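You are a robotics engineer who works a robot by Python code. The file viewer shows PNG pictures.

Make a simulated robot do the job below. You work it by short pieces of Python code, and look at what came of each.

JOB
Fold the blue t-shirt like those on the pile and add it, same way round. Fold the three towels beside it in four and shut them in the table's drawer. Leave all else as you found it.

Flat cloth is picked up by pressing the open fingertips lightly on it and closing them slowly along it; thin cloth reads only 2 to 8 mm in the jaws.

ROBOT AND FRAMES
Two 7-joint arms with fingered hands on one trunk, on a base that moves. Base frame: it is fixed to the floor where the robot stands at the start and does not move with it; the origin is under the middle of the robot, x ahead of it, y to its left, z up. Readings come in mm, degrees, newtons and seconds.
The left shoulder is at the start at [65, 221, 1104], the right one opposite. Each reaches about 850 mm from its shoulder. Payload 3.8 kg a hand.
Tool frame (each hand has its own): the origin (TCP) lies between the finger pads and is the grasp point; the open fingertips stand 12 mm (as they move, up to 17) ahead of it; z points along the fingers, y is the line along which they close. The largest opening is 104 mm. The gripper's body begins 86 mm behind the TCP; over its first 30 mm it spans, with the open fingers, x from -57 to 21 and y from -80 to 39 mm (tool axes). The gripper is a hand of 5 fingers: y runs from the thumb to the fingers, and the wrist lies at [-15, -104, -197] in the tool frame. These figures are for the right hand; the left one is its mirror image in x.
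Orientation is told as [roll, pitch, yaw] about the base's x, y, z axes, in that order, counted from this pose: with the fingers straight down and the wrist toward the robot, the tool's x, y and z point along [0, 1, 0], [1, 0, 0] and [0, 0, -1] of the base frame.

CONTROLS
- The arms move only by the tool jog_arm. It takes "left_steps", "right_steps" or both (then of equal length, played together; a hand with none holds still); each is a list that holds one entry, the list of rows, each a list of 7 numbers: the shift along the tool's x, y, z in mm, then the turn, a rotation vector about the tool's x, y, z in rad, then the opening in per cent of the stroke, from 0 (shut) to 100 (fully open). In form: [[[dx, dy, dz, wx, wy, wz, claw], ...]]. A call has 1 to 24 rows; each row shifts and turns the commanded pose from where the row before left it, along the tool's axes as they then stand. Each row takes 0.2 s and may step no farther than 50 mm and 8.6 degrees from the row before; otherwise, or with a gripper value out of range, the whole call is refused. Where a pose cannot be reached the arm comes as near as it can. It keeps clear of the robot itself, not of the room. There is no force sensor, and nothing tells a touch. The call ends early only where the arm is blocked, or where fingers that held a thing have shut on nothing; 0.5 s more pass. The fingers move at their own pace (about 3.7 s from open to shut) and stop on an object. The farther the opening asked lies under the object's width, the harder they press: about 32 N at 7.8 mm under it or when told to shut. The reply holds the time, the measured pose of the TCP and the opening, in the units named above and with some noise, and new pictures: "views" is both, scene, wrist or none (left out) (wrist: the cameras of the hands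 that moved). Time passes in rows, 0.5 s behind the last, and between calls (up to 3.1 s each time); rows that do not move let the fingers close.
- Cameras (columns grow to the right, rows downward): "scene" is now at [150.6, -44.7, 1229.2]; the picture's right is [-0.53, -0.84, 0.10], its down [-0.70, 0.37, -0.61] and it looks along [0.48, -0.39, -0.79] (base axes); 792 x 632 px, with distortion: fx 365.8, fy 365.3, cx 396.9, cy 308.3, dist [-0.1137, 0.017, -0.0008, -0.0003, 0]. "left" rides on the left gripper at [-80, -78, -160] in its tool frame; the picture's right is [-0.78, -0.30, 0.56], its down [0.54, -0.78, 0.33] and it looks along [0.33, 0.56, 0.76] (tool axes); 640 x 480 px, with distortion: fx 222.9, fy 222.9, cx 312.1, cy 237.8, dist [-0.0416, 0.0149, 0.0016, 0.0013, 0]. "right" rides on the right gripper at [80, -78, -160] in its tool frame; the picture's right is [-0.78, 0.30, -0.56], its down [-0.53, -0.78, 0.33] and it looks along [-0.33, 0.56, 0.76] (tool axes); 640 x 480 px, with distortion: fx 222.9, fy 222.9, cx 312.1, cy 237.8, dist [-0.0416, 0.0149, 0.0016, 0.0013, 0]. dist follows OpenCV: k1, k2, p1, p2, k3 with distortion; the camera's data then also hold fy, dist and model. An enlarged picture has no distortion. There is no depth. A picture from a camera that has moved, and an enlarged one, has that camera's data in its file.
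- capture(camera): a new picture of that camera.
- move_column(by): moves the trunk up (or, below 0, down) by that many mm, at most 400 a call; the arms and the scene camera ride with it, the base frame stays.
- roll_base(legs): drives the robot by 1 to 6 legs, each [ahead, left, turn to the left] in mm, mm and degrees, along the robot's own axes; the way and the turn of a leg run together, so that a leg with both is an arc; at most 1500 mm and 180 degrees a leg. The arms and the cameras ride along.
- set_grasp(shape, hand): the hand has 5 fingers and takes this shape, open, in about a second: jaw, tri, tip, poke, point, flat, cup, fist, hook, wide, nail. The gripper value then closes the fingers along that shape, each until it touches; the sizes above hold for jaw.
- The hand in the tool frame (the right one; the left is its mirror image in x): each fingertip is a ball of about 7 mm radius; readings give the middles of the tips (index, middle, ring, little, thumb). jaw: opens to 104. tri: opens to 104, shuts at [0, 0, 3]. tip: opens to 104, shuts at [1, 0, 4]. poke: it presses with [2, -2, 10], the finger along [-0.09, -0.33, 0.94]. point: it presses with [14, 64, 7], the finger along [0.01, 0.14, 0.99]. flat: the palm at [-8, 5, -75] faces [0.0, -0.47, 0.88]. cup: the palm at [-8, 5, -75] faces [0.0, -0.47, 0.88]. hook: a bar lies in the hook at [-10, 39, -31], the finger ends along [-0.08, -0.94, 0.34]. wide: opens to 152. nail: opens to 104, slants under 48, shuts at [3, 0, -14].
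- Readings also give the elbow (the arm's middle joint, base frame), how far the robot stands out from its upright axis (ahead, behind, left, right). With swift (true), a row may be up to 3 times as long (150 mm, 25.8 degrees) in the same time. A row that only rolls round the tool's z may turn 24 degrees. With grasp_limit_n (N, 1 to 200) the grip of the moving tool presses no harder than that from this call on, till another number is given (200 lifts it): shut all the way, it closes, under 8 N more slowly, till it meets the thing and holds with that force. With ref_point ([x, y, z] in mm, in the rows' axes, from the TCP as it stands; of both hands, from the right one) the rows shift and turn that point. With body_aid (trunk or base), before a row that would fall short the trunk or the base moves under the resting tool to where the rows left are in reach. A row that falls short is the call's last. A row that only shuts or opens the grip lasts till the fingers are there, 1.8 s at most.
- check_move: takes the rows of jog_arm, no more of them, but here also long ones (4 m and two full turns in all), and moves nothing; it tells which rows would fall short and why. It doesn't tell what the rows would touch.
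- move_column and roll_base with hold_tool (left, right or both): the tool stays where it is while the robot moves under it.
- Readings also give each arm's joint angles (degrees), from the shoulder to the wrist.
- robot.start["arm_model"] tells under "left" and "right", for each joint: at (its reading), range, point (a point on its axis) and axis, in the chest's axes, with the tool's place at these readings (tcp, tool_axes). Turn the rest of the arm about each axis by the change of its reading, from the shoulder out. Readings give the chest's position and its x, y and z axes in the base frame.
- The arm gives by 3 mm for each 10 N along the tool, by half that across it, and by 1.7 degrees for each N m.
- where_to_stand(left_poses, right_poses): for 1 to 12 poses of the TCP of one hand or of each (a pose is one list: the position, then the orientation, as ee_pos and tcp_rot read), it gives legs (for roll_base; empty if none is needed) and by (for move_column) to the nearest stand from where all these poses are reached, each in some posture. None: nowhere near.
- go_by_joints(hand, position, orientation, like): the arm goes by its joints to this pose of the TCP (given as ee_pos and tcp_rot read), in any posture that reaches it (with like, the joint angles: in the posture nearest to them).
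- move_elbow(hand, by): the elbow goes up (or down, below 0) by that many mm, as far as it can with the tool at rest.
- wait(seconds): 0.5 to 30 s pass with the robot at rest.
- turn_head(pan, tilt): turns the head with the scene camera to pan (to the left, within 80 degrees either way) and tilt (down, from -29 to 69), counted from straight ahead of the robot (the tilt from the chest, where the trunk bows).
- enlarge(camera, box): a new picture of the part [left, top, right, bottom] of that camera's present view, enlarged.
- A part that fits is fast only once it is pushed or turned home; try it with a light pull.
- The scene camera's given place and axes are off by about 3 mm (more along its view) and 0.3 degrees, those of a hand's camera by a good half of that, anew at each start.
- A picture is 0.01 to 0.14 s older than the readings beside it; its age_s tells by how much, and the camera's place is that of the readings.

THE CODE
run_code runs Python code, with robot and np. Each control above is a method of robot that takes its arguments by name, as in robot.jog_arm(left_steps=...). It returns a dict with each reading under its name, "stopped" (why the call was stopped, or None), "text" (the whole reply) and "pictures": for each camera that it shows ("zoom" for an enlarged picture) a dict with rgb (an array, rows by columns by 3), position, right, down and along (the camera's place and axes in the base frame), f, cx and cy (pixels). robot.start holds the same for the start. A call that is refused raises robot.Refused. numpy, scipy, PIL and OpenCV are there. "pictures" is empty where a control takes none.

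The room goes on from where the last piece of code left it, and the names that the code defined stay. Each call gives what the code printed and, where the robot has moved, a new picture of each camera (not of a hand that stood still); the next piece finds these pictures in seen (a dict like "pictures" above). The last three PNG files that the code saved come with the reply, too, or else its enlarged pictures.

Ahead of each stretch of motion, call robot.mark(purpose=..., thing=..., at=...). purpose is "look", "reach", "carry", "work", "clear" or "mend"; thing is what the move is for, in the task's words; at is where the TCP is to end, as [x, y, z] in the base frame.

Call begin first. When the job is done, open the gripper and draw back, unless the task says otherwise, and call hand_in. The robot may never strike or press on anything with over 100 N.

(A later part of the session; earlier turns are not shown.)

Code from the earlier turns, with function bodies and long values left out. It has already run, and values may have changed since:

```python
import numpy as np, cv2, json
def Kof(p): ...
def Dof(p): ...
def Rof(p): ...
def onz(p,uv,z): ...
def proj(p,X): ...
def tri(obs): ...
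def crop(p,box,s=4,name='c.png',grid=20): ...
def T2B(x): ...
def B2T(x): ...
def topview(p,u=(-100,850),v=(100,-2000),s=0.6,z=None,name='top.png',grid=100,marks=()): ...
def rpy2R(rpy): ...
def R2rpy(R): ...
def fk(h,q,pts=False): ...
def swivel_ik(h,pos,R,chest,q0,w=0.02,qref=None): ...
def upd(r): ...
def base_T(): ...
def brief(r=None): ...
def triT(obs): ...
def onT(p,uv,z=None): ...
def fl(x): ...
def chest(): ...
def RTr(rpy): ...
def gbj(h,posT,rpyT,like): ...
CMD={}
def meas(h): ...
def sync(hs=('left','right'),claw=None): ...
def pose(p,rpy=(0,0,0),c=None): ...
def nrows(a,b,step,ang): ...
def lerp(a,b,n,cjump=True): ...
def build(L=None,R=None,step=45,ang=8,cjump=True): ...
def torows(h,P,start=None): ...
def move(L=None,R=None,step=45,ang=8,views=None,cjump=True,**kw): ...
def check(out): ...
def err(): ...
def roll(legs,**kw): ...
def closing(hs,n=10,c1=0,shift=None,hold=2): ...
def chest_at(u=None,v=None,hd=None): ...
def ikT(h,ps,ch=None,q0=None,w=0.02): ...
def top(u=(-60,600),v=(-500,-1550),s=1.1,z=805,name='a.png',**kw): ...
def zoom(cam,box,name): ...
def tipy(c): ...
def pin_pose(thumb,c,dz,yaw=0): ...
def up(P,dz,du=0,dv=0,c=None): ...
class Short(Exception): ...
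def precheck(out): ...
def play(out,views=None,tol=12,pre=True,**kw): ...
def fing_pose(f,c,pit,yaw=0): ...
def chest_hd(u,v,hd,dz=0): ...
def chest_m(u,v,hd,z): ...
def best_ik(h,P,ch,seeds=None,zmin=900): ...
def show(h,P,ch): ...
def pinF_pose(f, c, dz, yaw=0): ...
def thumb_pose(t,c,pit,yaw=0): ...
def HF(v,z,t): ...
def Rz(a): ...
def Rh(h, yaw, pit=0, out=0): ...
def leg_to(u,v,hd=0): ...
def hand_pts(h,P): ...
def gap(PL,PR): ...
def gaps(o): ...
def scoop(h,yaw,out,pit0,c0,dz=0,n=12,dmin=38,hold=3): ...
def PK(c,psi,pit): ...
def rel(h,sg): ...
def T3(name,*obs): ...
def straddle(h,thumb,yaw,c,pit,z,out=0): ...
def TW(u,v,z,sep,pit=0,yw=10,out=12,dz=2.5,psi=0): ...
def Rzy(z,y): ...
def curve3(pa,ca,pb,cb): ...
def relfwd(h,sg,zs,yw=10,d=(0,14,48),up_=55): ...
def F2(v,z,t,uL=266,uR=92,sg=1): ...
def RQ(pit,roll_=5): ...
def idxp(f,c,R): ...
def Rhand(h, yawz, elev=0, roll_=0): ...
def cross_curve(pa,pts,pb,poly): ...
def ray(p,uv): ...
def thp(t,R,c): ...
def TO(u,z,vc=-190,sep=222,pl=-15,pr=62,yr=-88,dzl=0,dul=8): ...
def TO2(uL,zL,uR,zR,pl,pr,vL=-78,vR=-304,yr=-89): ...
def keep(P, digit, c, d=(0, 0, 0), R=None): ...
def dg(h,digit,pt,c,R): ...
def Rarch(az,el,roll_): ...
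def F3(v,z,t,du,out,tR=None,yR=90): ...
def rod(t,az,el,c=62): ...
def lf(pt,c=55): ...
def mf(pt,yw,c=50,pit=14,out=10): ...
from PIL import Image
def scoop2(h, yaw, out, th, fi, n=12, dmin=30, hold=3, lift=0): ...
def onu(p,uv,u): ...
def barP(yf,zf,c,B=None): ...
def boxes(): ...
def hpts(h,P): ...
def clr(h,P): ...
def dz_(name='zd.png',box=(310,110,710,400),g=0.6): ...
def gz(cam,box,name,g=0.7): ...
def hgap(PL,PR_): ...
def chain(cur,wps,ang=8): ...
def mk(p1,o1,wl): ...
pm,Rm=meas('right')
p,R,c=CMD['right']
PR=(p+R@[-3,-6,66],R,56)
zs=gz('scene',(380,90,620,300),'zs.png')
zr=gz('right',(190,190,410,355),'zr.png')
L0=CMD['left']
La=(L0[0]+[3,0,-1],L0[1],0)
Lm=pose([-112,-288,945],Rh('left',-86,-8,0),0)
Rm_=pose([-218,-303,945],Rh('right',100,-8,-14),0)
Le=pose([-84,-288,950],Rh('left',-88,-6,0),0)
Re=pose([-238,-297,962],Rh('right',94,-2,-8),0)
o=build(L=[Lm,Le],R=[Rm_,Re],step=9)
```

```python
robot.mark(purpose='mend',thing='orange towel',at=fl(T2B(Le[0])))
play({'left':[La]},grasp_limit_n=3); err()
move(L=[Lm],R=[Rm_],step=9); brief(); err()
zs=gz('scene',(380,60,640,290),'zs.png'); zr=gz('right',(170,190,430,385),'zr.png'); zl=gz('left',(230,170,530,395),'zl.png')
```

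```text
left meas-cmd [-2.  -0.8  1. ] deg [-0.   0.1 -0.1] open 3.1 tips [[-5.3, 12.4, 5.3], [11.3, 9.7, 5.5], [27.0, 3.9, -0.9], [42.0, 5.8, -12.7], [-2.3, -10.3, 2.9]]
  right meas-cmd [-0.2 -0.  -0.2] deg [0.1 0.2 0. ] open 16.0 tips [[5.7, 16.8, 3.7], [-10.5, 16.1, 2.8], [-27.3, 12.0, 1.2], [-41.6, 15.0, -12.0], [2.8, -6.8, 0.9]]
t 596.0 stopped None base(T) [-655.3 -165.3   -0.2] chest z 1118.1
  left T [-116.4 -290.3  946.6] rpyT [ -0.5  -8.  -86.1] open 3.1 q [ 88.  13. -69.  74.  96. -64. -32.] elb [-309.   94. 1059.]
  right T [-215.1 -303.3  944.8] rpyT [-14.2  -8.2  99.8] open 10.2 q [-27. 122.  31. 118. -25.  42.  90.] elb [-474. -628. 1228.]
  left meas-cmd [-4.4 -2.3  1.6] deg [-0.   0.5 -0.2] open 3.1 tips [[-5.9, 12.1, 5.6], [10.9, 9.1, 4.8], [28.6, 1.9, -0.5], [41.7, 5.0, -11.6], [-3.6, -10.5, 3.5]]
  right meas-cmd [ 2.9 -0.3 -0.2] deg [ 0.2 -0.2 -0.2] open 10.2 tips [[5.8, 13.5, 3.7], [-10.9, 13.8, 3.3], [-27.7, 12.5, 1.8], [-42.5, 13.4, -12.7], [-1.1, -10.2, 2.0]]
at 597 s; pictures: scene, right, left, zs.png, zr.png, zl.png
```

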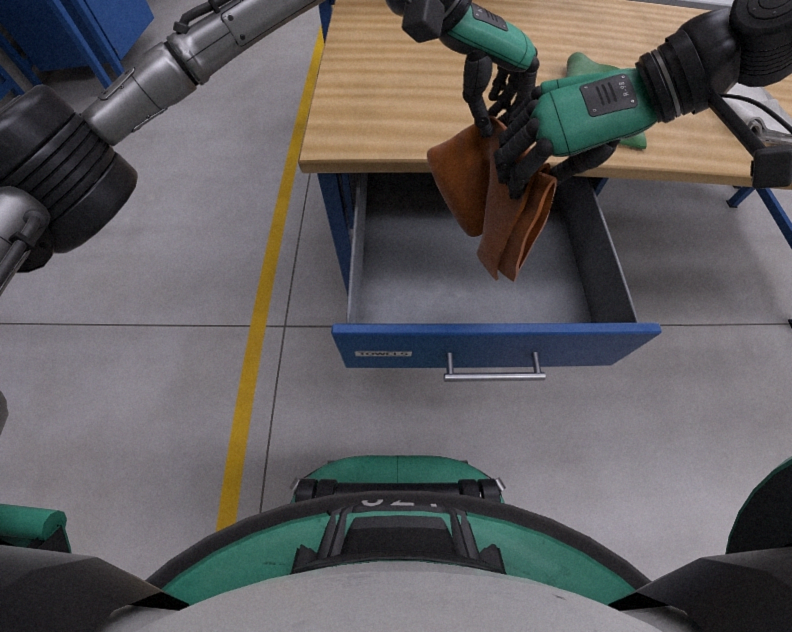

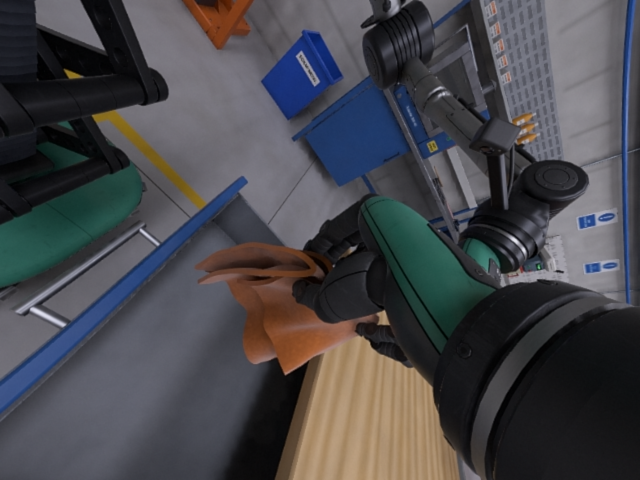

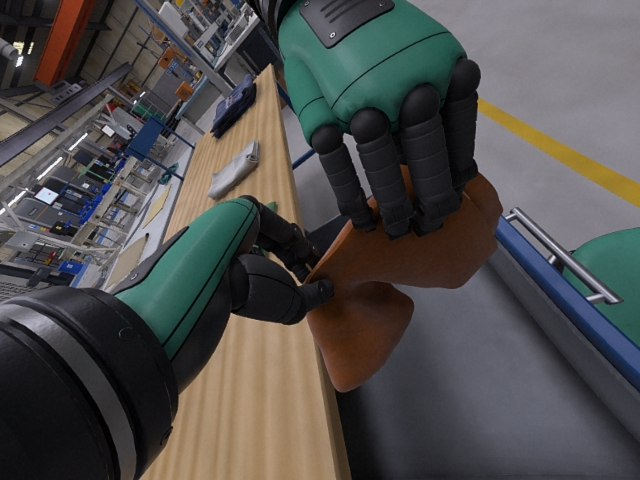

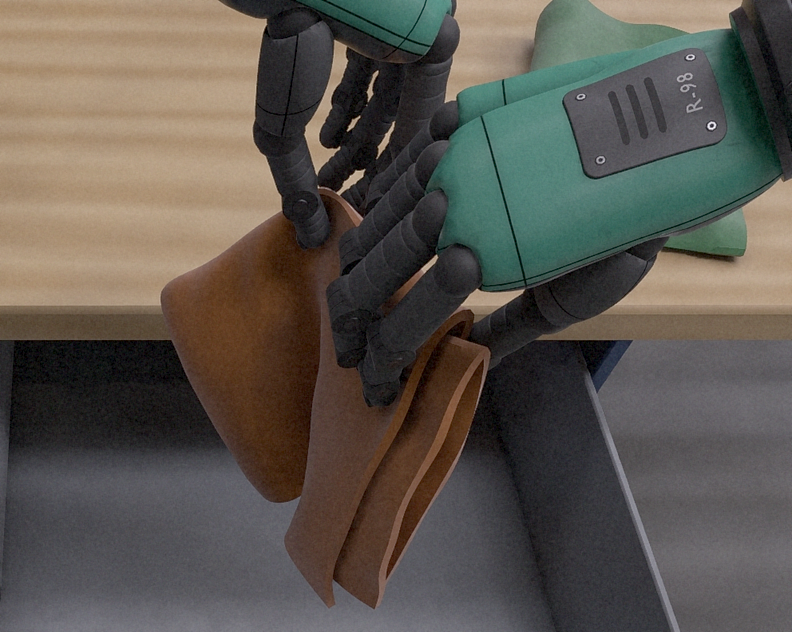

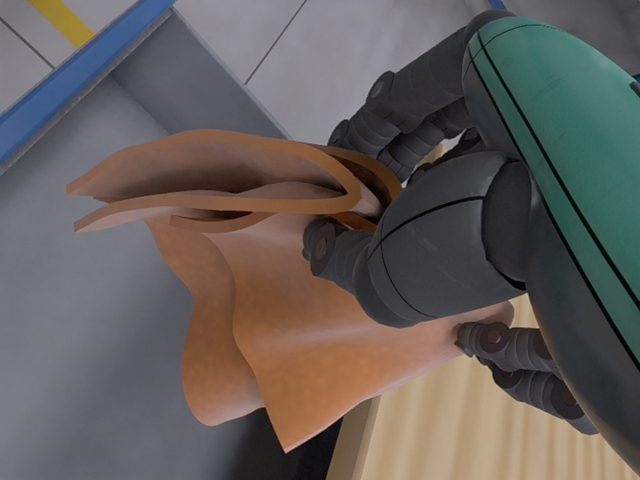

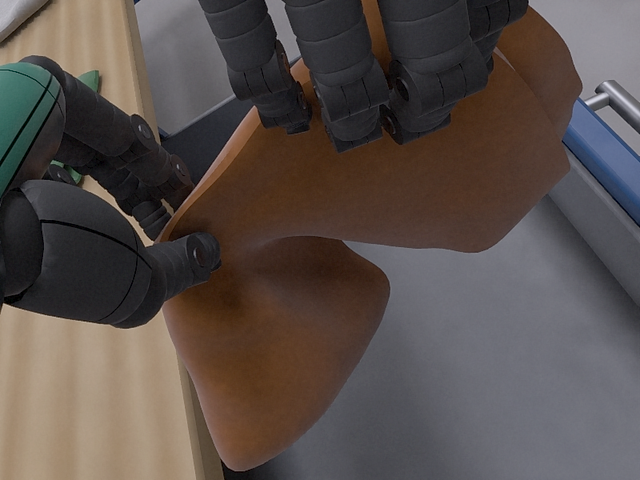

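```python
p,R,c=CMD['left']
play({'left':[(p+[-2,0,0],R,13)]}); brief(); err()
zs=gz('scene',(380,60,640,290),'zs.png'); zr=gz('right',(170,190,430,385),'zr.png'); zl=gz('left',(230,170,530,395),'zl.png')
```

```text
t 599.8 stopped None base(T) [-655.3 -165.3   -0.2] chest z 1118.1
  left T [-113.9 -288.8  945.1] rpyT [ -0.2  -8.  -85.9] open 13.6 q [ 88.  13. -69.  74.  96. -64. -32.] elb [-309.   95. 1058.]
  right T [-217.8 -303.8  945. ] rpyT [-14.1  -8.1 100. ] open 7.5 q [-26. 121.  31. 118. -25.  42.  91.] elb [-476. -629. 1228.]
  left meas-cmd [ 0.1 -0.8  0.1] deg [-0.   0.2  0.1] open 13.6 tips [[-6.2, 13.9, 4.3], [10.2, 12.8, 3.9], [28.4, 13.9, -0.4], [43.3, 16.6, -12.3], [0.1, -15.3, 2.6]]
  right meas-cmd [ 0.2 -0.8  0. ] deg [ 0.1 -0.1 -0. ] open 7.5 tips [[4.9, 12.2, 3.4], [-10.5, 12.2, 4.1], [-28.0, 8.1, 1.5], [-42.0, 10.5, -13.1], [0.1, -11.2, 2.9]]
at 601 s; pictures: scene, left, zs.png, zr.png, zl.png
```

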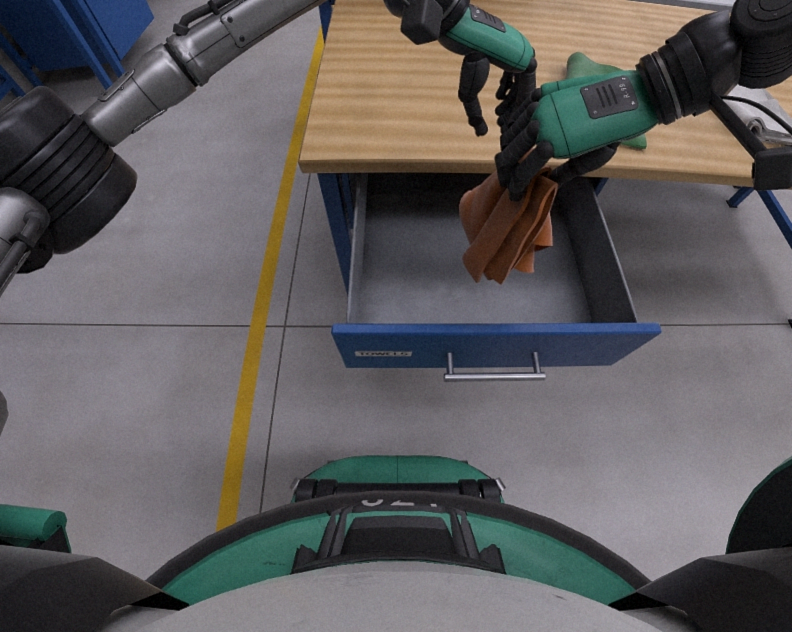

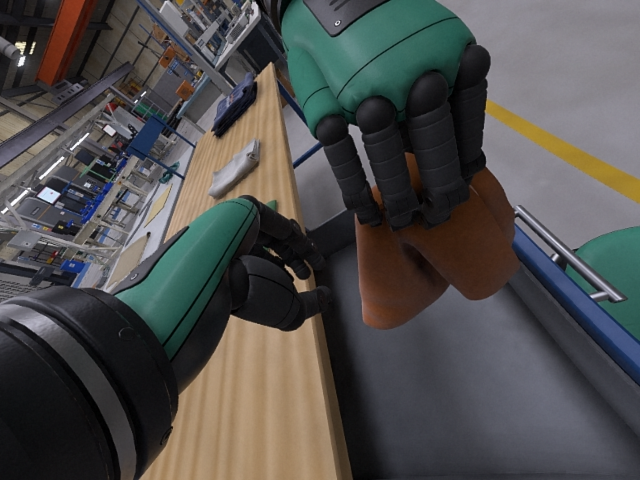

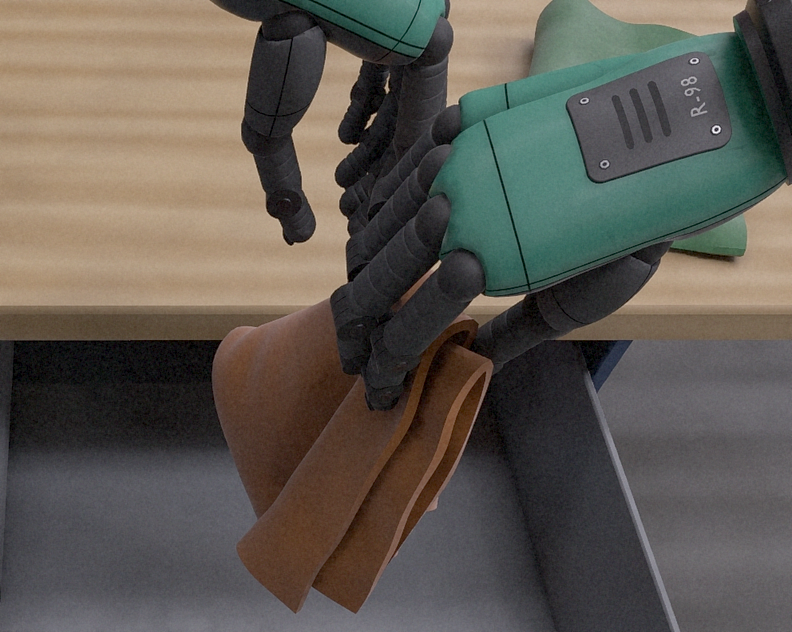

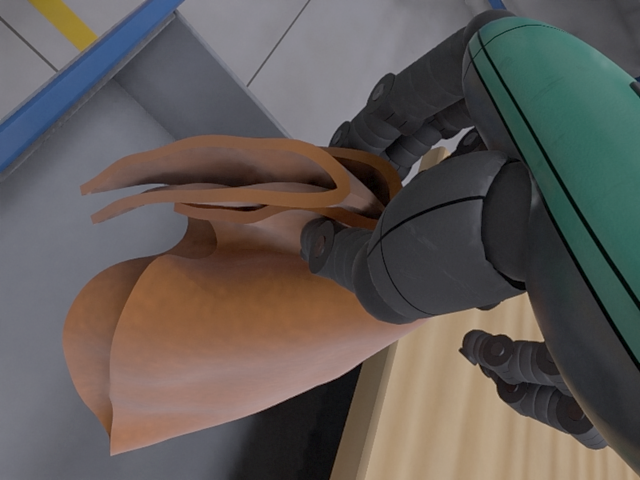

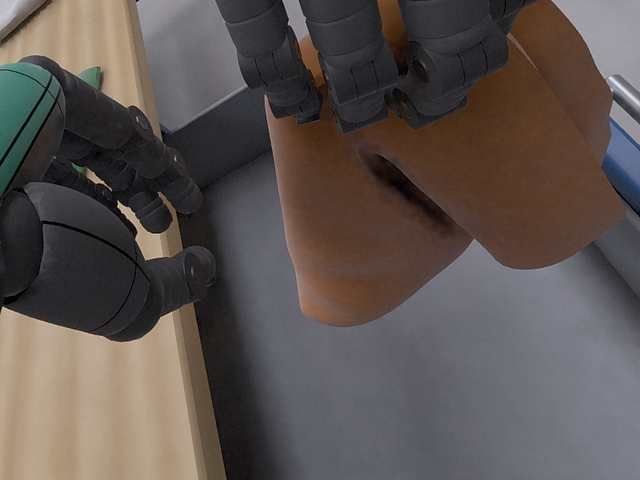

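```python
zs=gz('scene',(440,150,590,300),'zs.png'); zl=gz('left',(320,170,540,335),'zl.png'); zr=gz('right',(170,220,400,392),'zr.png')
```

```text
at 606 s; pictures: zs.png, zl.png, zr.png
```

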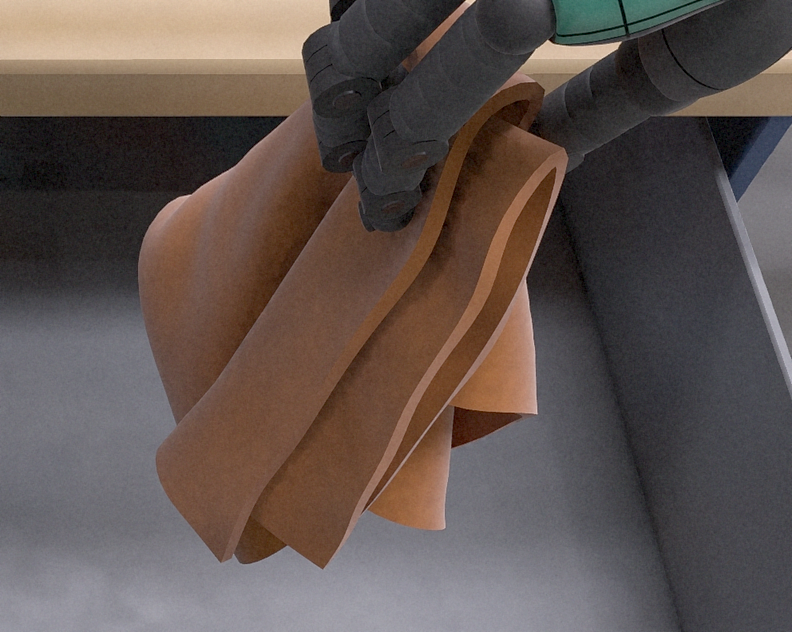

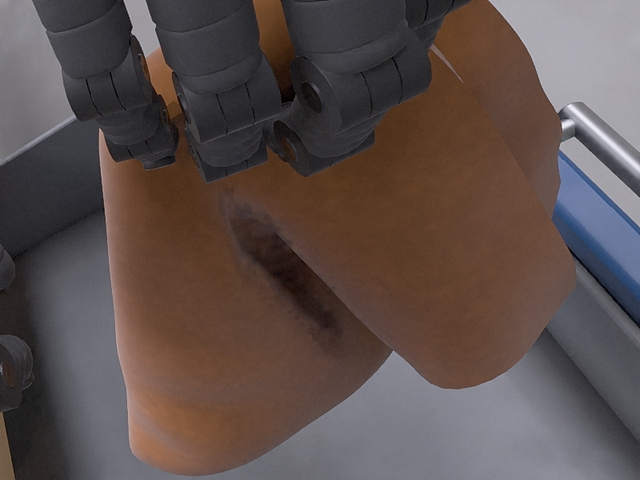

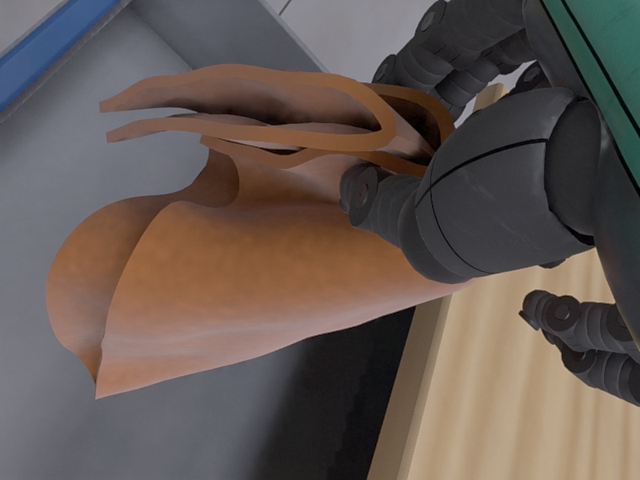

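```python
T3('corner',(zs,(172,203)),(zl,(132,450)))
print('edge'); E=curve3(zs,[(300,108),(265,135),(232,168),(190,195),(160,215),(141,260),(148,335),(172,410)],zl,[(100,130),(106,250),(120,350),(128,400),(130,445),(160,470),(210,472),(270,440),(330,405),(390,355)])
T3('right ridge end',(zs,(536,412)),(zr,(97,397)))
T3('right ridge end2',(zs,(445,528)),(zr,(47,275)))
pm=meas('right')[0]; print(pm)
```

```text
corner [ -97.3 -271.6  816.3] [4.1 4.1]
edge
(300, 108) [116.9 327.5] [-133.4 -293.6  892.2] [0.4 0.4]
(265, 135) [123.  368.9] [-123.7 -287.6  872. ] [0.1 0.1]
(232, 168) [128.5 410.2] [-110.9 -282.8  845. ] [0.4 0.4]
(190, 195) [135.4 449.5] [-100.2 -273.6  821.9] [0.4 0.4]
(160, 215) [293.7 426.2] [-172.2 -246.5  884.5] [0. 0.]
(141, 260) [211.3 471.3] [-126.2 -255.8  815.7] [2. 2.]
(148, 335) [211.3 471.3] [-109.8 -269.1  754.5] [2.5 2.5]
(172, 410) [201.  471.6] [ -78.8 -294.1  663.1] [0. 0.]
right ridge end [-210.5 -374.5  836.7] [1.5 1.5]
right ridge end2 [-242.7 -346.7  814.2] [0.3 0.3]
[-217.8 -303.8  945. ]
at 606 s; pictures: none, as the robot has not moved
```

```python
ch=chest_at()
for yaw,out in ((-70,35),(-65,40),(-60,45),(-75,30)):
    Rg=Rh('left',yaw,0,out); PL=pose([-143,-288,832],Rg,90); PLp=(PL[0]-62*Rg[:,2],Rg,90)
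    show('left',PL,ch)
    o=build(L=[PLp,PL],step=[20,15],cjump=True); ok,t=precheck(o); print(ok,t[:120],[hgap(a,CMD['right']) for a in o['left']],min(clr('left',P)[0] for P in o['left']))
```

```text
left [-143. -288.  832.] [-35.   0. -70.] margin 28 q [ 76.   5. -67.  52. 105. -72. -24.] elb [-323.   52. 1001.]
True every row is in reach
left fingertips at the last pose, as now bent (base frame): [[335.0, -268.0, 832.0], [349.0, -267. [59, 68, 71, 78, 87, 79, 72, 66, 60, 54] 61
   left [-143. -288.  832.] [-40.   0. -65.] margin 29 q [ 73.   6. -64.  53. 105. -71. -20.] elb [-328.   59.  989.]
True every row is in reach
left fingertips at the last pose, as now bent (base frame): [[336.0, -268.0, 833.0], [349.0, -267. [59, 69, 74, 80, 89, 100, 92, 84, 77, 70, 62] 54
   left [-143. -288.  832.] [-45.   0. -60.] margin 31 q [ 71.   8. -61.  55. 105. -69. -15.] elb [-334.   67.  977.]
True every row is in reach
left fingertips at the last pose, as now bent (base frame): [[337.0, -269.0, 834.0], [349.0, -266. [59, 70, 75, 82, 90, 101, 106, 104, 96, 88, 79, 71] 48
   left [-143. -288.  832.] [-30.   0. -75.] margin 27 q [ 79.   4. -70.  51. 105. -72. -29.] elb [-319.   48. 1011.]
True every row is in reach
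left fingertips at the last pose, as now bent (base frame): [[334.0, -267.0, 832.0], [348.0, -268. [57, 65, 66, 69, 75, 68, 61, 56, 51, 47] 67
at 608 s; pictures: scene
```

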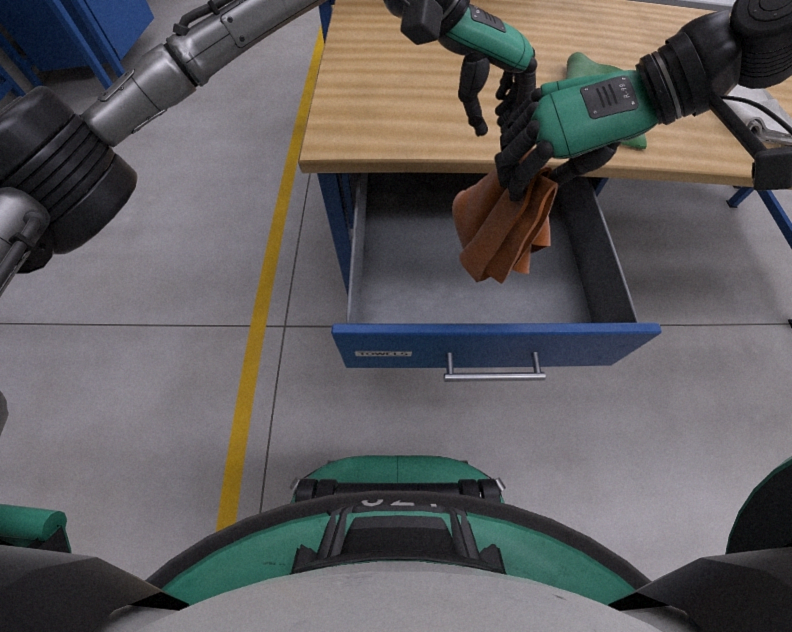

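```python
Rg=Rh('left',-65,0,45); PL=pose([-143,-285,832],Rg,90); PLp=(PL[0]-65*Rg[:,2],Rg,90)
robot.mark(purpose='mend',thing='orange towel',at=fl(T2B(PL[0])))
move(L=[PLp],step=20,grasp_limit_n=15); brief(); err()
zs=gz('scene',(410,130,590,300),'zs.png'); zl=gz('left',(220,160,520,385),'zl.png'); zr=gz('right',(170,220,430,415),'zr.png')
```

```text
t 609.7 stopped None base(T) [-655.3 -165.3   -0.2] chest z 1118.1
  left T [-101.5 -266.1  878.1] rpyT [-45.2   0.2 -65. ] open 95.2 q [ 83.  -3. -62.  27. 112. -82. -28.] elb [-313.   15. 1039.]
  right T [-217.9 -303.5  945.1] rpyT [-14.1  -8.1 100. ] open 7.5 q [-26. 121.  31. 118. -25.  42.  91.] elb [-476. -629. 1228.]
  left meas-cmd [-0.1 -0.5  0.1] deg [0.1 0.3 0. ] open 95.2 tips [[-6.4, 54.1, 3.1], [11.3, 53.6, 4.3], [29.1, 54.6, 0.3], [43.0, 53.7, -17.4], [-0.1, -55.5, 3.0]]
  right meas-cmd [ 0.1 -0.5  0.1] deg [ 0.1 -0.1 -0. ] open 7.5 tips [[4.9, 12.2, 3.4], [-10.5, 12.2, 4.1], [-28.0, 8.1, 1.5], [-42.0, 10.5, -13.1], [0.1, -11.2, 2.9]]
at 611 s; pictures: scene, left, zs.png, zl.png, zr.png
```

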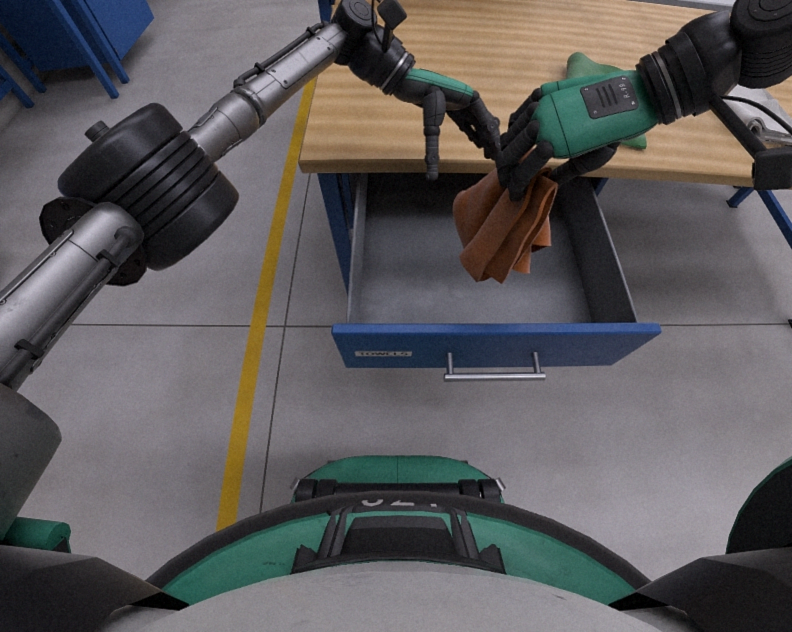

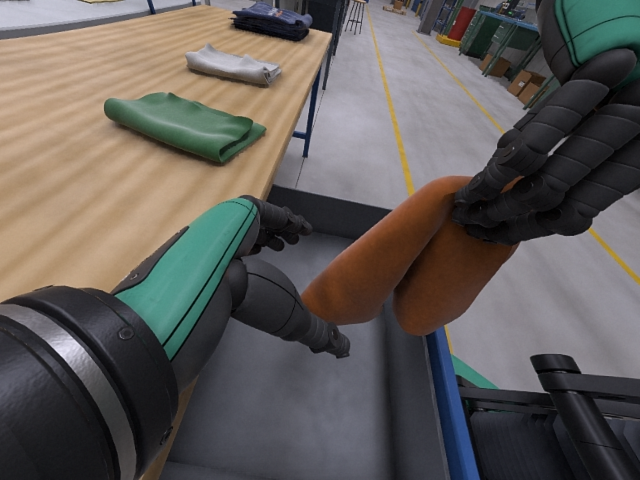

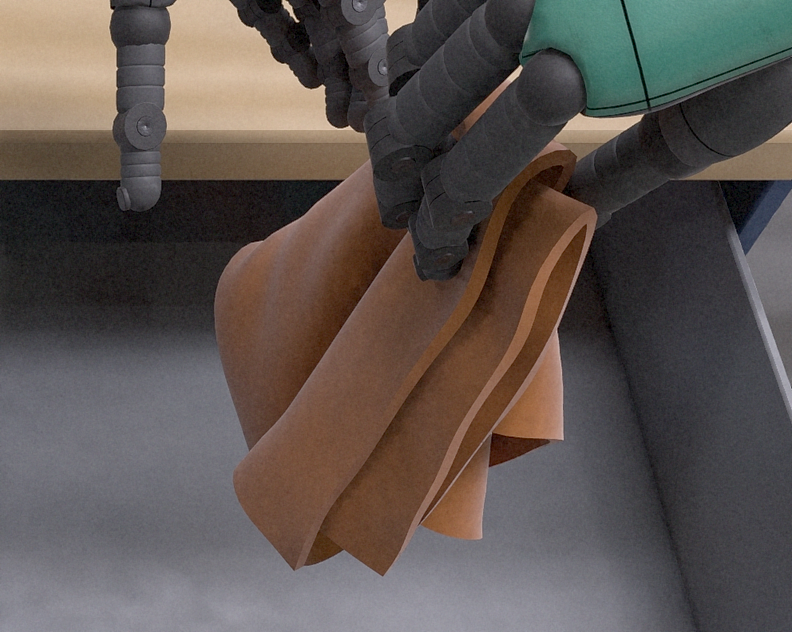

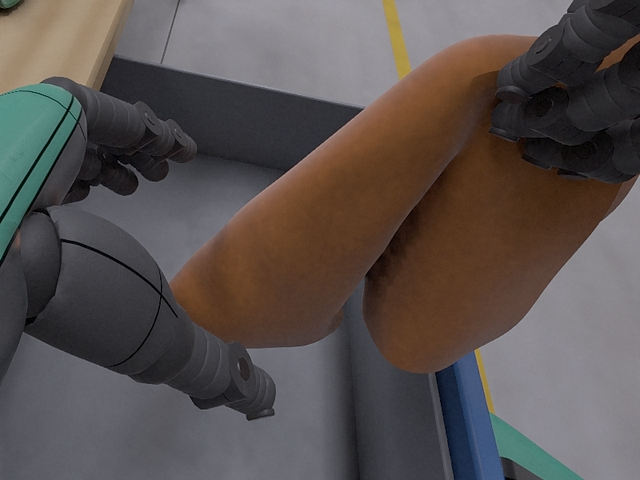

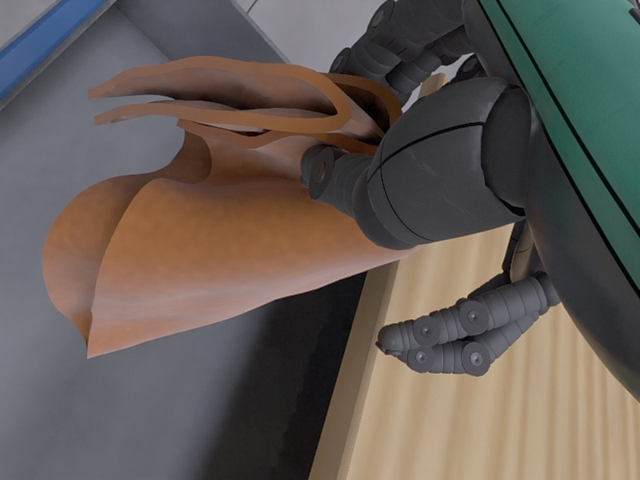

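```python
E=curve3(zs,[(360,166),(330,192),(295,222),(262,240),(243,247)],zl,[(440,48),(360,112),(290,170),(230,222),(195,255),(168,285),(160,305)])
pm,Rm=meas('left'); print(((E-pm)@Rm).round())
E2=curve3(zs,[(222,280),(215,310),(225,380),(243,440)],zl,[(170,310),(215,342),(260,348),(310,343),(340,322)])
print(((E2-pm)@Rm).round())
# where the planned digit paths fall in the pictures
im=zl['rgb'].copy(); im=(255*(im/255.)**0.7).astype('uint8')
for dz in (0,30,65):
    for y in (-54,0,54):
        uv=proj(zl,T2B(pm+Rm@[0,y,dz]))[0]; cv2.circle(im,(int(uv[0]),int(uv[1])),4,(0,255,0) if y else (0,0,255),-1)
Image.fromarray(im).save('zl.png')
```

```text
(360, 166) [258.7 197.1] [-121.  -295.7  883.9] [0.2 0.2]
(330, 192) [224.8 226.9] [-110.6 -290.5  862.1] [0. 0.]
(295, 222) [188.  262.8] [ -98.  -283.1  834.4] [0.2 0.2]
(262, 240) [166.  290.1] [ -90.1 -273.5  817.1] [0.3 0.3]
(243, 247) [160. 305.] [ -88.6 -266.6  811.8] [0.8 0.8]
[[-25.  19.  17.]
 [ -2.  18.  24.]
 [ 28.  17.  34.]
 [ 48.  12.  38.]
 [ 55.   6.  39.]]
(222, 280) [311.6 341.9] [-153.2 -245.3  858.2] [0. 0.]
(215, 310) [260.2 348. ] [-139.2 -248.7  827.1] [0.9 0.9]
(225, 380) [260.2 348. ] [-147.7 -258.6  794.4] [2.5 2.5]
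(243, 440) [260.2 348. ] [-155.8 -270.2  762.9] [2. 2.]
[[-13. -41.  41.]
 [ 17. -32.  55.]
 [ 32. -26.  87.]
 [ 46. -19. 117.]]
at 611 s; pictures: zl.png
```

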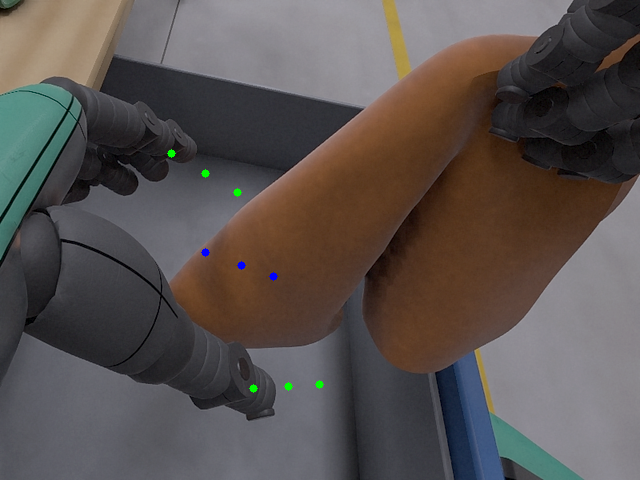

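```python
p,R,c=CMD['left']
PL=(p+R@[13,3,66],R,90)
o=build(L=[(p+R@[10,3,25],R,90),PL],step=20)
o['left']+=[(PL[0],R,c_) for c_ in np.linspace(90,0,16)[1:]]+[(PL[0],R,0)]*3
play(o,grasp_limit_n=15); brief(); err()
zs=gz('scene',(410,130,590,300),'zs.png'); zl=gz('left',(220,160,520,385),'zl.png'); zr=gz('right',(170,220,430,415),'zr.png')
```

```text
t 618.2 stopped None base(T) [-655.3 -165.3   -0.2] chest z 1117.8
  left T [-134.6 -285.4  822.3] rpyT [-45.2   0.2 -65. ] open 12.6 q [ 76.   2. -66.  40. 113. -74. -26.] elb [-324.   37.  998.]
  right T [-217.8 -303.7  944.9] rpyT [-14.1  -8.1 100. ] open 7.5 q [-26. 121.  31. 118. -25.  42.  91.] elb [-476. -629. 1228.]
  left meas-cmd [-0.5 -1.3  0.2] deg [0.1 0.3 0. ] open 12.6 tips [[-6.2, 13.8, 3.7], [11.9, 15.6, 3.6], [26.6, 9.2, 1.2], [43.6, 12.4, -11.7], [-2.1, -8.9, 1.2]]
  right meas-cmd [ 0.2 -0.7 -0.1] deg [ 0.1 -0.1 -0. ] open 7.5 tips [[4.9, 12.2, 3.4], [-10.5, 12.2, 4.1], [-28.0, 8.1, 1.5], [-42.0, 10.5, -13.1], [0.1, -11.2, 2.9]]
at 618 s; pictures: scene, left, zs.png, zl.png, zr.png
```

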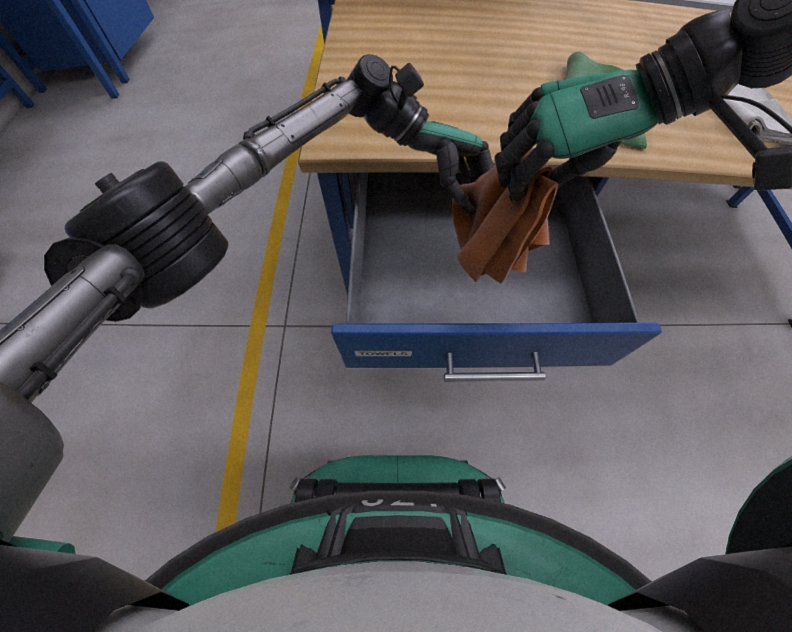

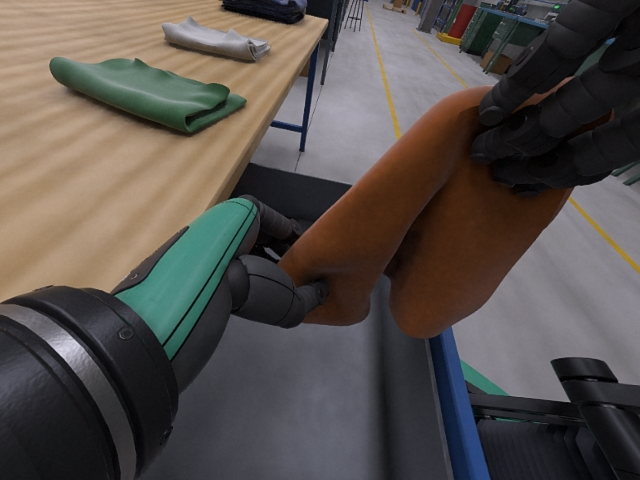

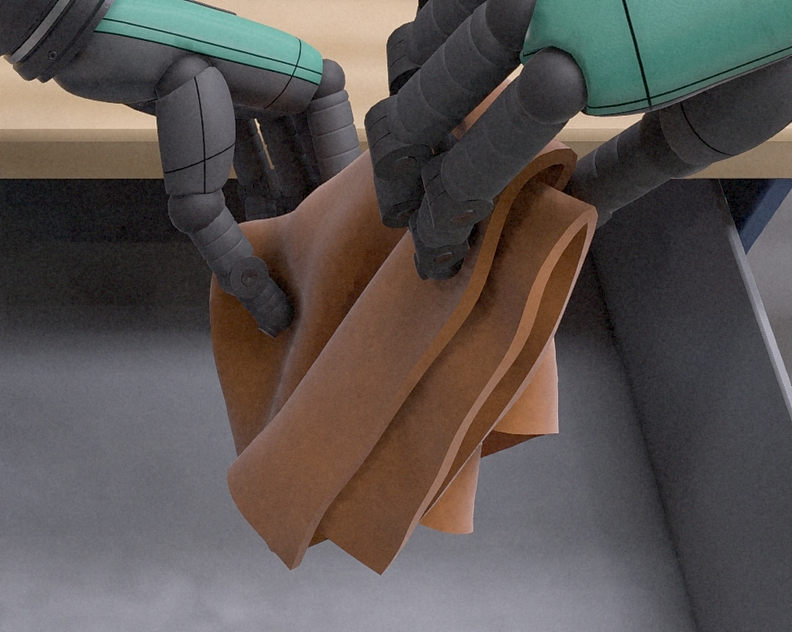

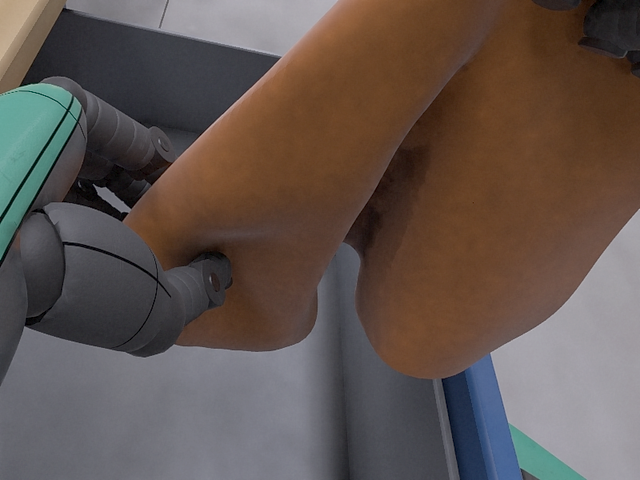

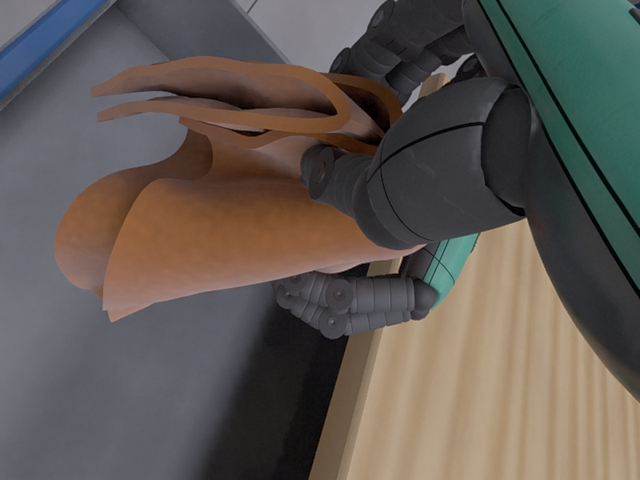

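```python
L0=CMD['left']; R0_=CMD['right']
Le=pose([-84,-305,900],Rh('left',-88,-8,-10),0); Re=pose([-249,-305,903],Rh('right',92,4,-4),0)
Lm=lerp(L0,Le,2,True)[0]; Rm_=lerp(R0_,Re,2,True)[0]
d=Lm[0]-Rm_[0]; Lm=(Rm_[0]+d/np.linalg.norm(d)*156,Lm[1],0)
o=build(L=[Lm,Le],R=[Rm_,Re],step=14)
ok,t=precheck(o); print(len(o['left']),ok,t[:200],[hgap(a,b) for a,b in zip(o['left'],o['right'])],[round(np.linalg.norm(a[0]-b[0])) for a,b in zip(o['left'],o['right'])],[clr('left',P)[0] for P in o['left']])
if ok:
    robot.mark(purpose='mend',thing='orange towel',at=fl(T2B(Le[0])))
    play(o); brief(); err()
    zs=gz('scene',(400,110,640,320),'zs.png'); zl=gz('left',(220,120,600,405),'zl.png'); zr=gz('right',(130,170,430,395),'zr.png')
```

```text
8 True every row is in reach
left fingertips at the last pose, as now bent (base frame): [[380.0, -305.0, 897.0], [395.0, -311.0, 900.0], [412.0, -311.0, 905.0], [425.0, -315.0, 921.0], [392.0, -284.0, 897.0 [76, 68, 61, 55, 48, 43, 40, 40] [148, 148, 151, 156, 155, 156, 160, 165] [51, 57, 55, 56, 69, 80, 91, 103]
t 620.3 stopped None base(T) [-655.3 -165.3   -0.2] chest z 1118.2
  left T [ -85.8 -306.3  900. ] rpyT [  9.9  -8.2 -88.2] open 9.9 q [ 86.  11. -74.  71.  89. -55. -38.] elb [-311.   82. 1045.]
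  right T [-248.3 -305.4  902.9] rpyT [-4.3  3.9 92. ] open 7.1 q [-22. 136.  23. 123. -28.  35. 107.] elb [-455. -584. 1278.]
  left meas-cmd [-1.8 -1.3  0. ] deg [-0.2  0.1 -0.2] open 9.9 tips [[-7.4, 13.5, 3.9], [11.5, 13.5, 3.4], [27.3, 7.5, 1.0], [43.1, 10.2, -11.7], [-2.6, -8.3, 1.9]]
  right meas-cmd [ 0.7 -0.4 -0.1] deg [ 0.1 -0.3  0. ] open 7.1 tips [[4.9, 12.2, 3.4], [-10.5, 12.2, 4.1], [-27.9, 7.5, 0.1], [-42.0, 10.5, -13.1], [0.1, -11.2, 2.9]]
at 622 s; pictures: scene, right, left, zs.png, zl.png, zr.png
```

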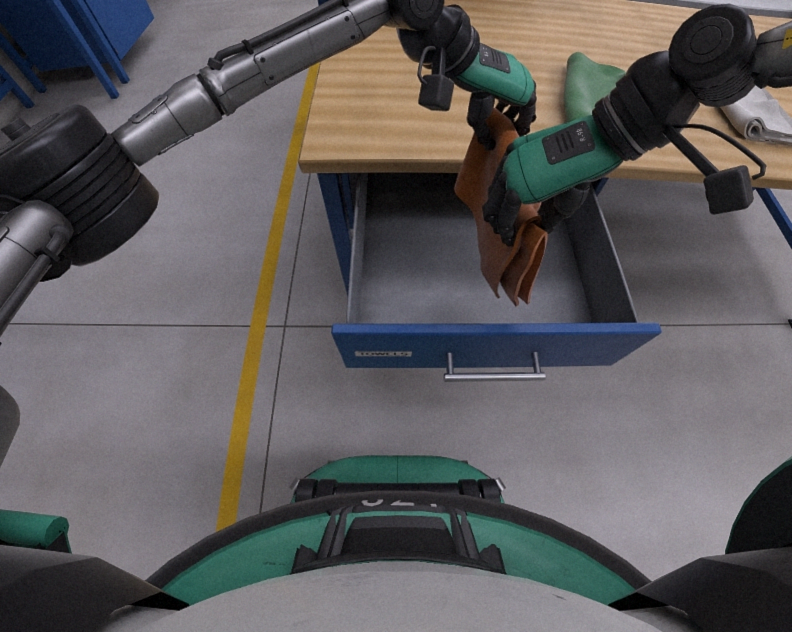

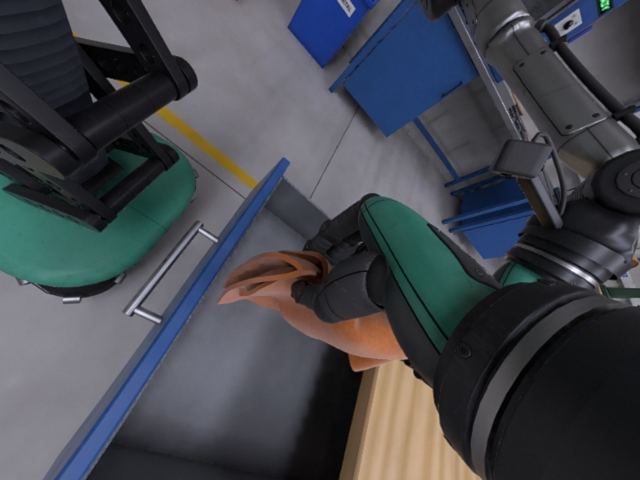

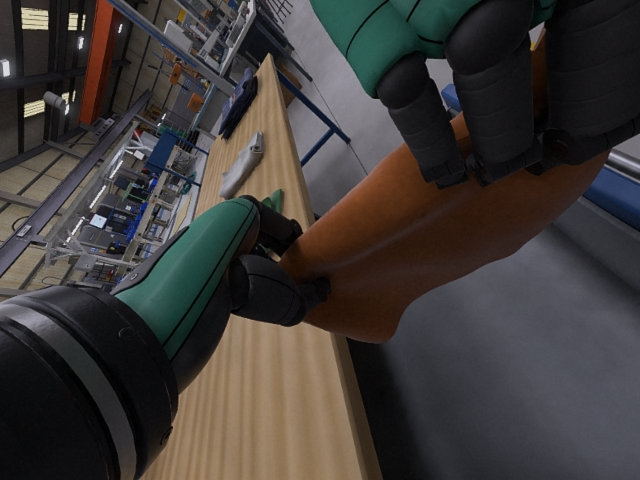

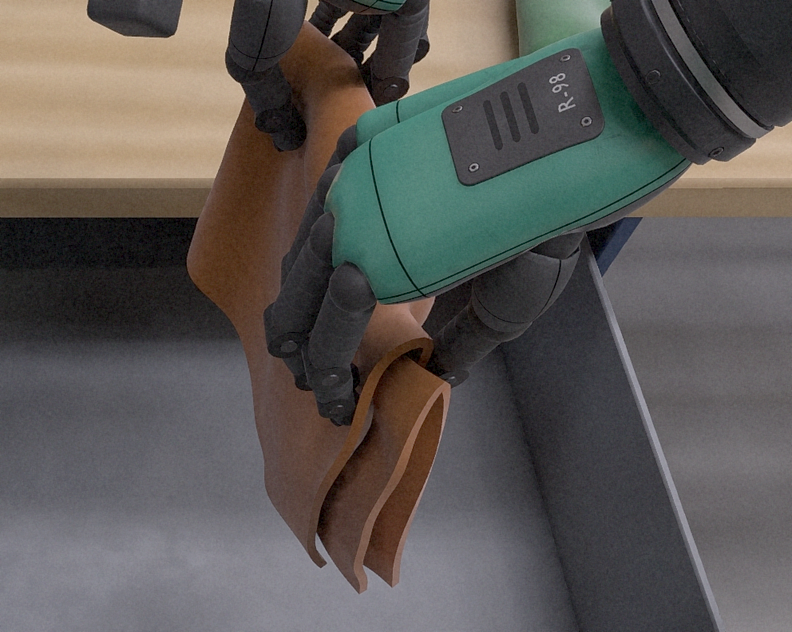

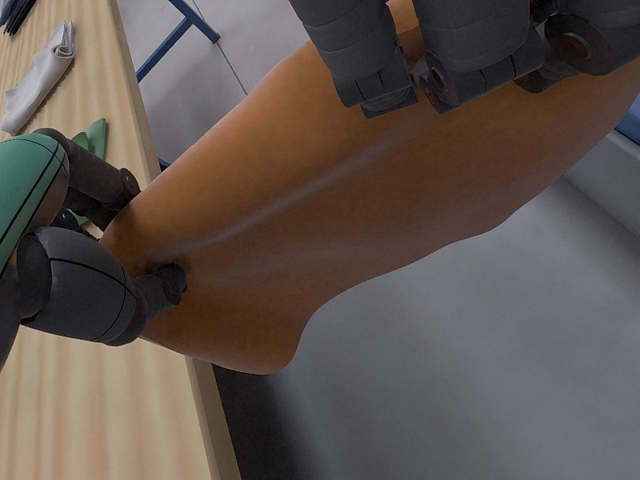

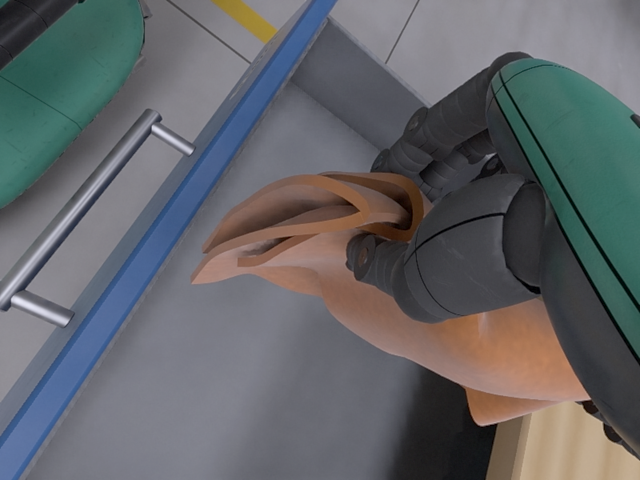

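```python
def two(uL,v,z,pl,pr,sep=163,outL=-12,outR=-2,yl=-90,yr=90,c=0):
    return pose([uL,v,z],Rh('left',yl,pl,outL),c),pose([uL-sep,v,z+3],Rh('right',yr,pr,outR),c)
WP=[two(-76,-400,850,-10,8),two(-72,-455,790,-12,10),two(-70,-455,752,-14,12),two(-66,-340,712,-18,18),two(-64,-265,675,-13,20),two(-64,-197,652,-3,20)]
o=build(L=[w[0] for w in WP],R=[w[1] for w in WP],step=[28,22,18,16,15,14])
ok,t=precheck(o); print(len(o['left']),ok,t[:300]); print([hgap(a,b) for a,b in zip(o['left'],o['right'])]); print([clr('left',P) for P in o['left']][::2]); print([clr('right',P) for P in o['right']][::2])
```

```text
31 False left hand would fall short: row 6, 7, 8, 9, 10, 11 (row 6: joint 2 at its end (1 is at the shoulder); short by 24.0 mm and 1.0 degrees; another posture of the arm reaches the last pose; with body_aid the robot looks for a place from which the rows are in reach)
right hand would fall short: row 18, 1
[40, 39, 38, 37, 37, 37, 37, 37, 37, 37, 37, 37, 37, 37, 37, 37, 36, 36, 36, 35, 34, 34, 33, 32, 30, 28, 25, 23, 20, 18, 15]
[(92, 'table', 3), (69, 'table', 3), (46, 'table', 3), (27, 'table', 4), (17, 'table', 4), (16, 'table', 4), (18, 'table', 4), (18, 'table', 11), (16, 'table', 11), (15, 'table', 11), (15, 'table', 11), (15, 'table', 11), (19, 'table', 11), (23, 'table', 12), (24, 'table', 12), (22, 'lwall', 13)]
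[(126, 'front', 1), (104, 'front', 1), (81, 'front', 1), (58, 'front', 1), (43, 'front', 1), (41, 'front', 1), (42, 'front', 1), (43, 'front', 1), (44, 'front', 1), (45, 'front', 1), (44, 'front', 6), (42, 'front', 12), (38, 'front', 12), (36, 'front', 12), (35, 'front', 12), (28, 'lwall', 10)]
at 622 s; pictures: scene
```

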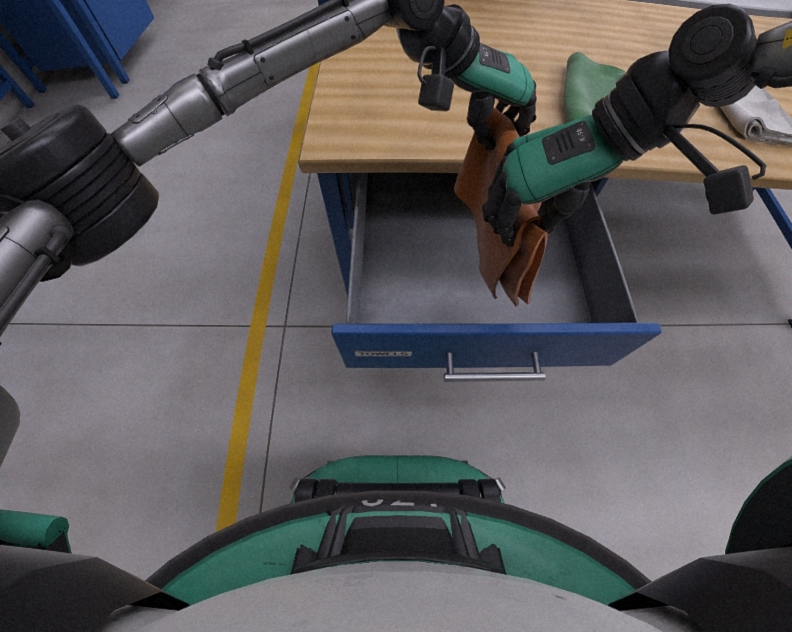

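```python
robot.mark(purpose='carry',thing='orange towel',at=fl(T2B([-72,-445,900])))
def rsync():
    for h in ('left','right'): CMD[h]=(CMD[h][0],CMD[h][1],0)
r=roll([leg_to(-643,-303,0)]); rsync(); brief()
o=build(L=[w[0] for w in WP[1:]],R=[w[1] for w in WP[1:]],step=[22,18,16,15,14])
ok,t=precheck(o); print(len(o['left']),ok,t[:600])
```

```text
t 624.1 stopped None base(T) [-645.5 -304.     0.4] chest z 1118.4
  left T [ -71.9 -440.   900.1] rpyT [  9.7  -8.1 -87.8] open 9.9 q [ 86.  11. -73.  71.  90. -55. -38.] elb [-299.  -52. 1045.]
  right T [-234.5 -440.1  902.6] rpyT [-4.3  3.8 92.4] open 7.1 q [-22. 136.  23. 123. -28.  35. 107.] elb [-440. -719. 1278.]
29 False right hand would fall short: row 13, 14, 15, 16, 17, 18, 19, 20, 21, 22, 23, 24 (row 13: joint 1, 2 at its end (1 is at the shoulder); short by 27.0 mm and 1.0 degrees; another posture of the arm reaches the last pose; with body_aid the robot looks for a place from which the rows are in reach)
left fingertips at the last pose, as now bent (base frame): [[441.0, -211.0, 647.0], [457.0, -218.0, 651.0], [474.0, -218.0, 657.0], [485.0, -223.0, 673.0], [453.0, -192.0, 649.0]]
right fingertips at the last pose, as now bent (base frame): [[301.0, -124.0, 647.0], [315.0, -130.0, 648.0], [330.0, -140.0
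at 624 s; pictures: scene, right, left
```

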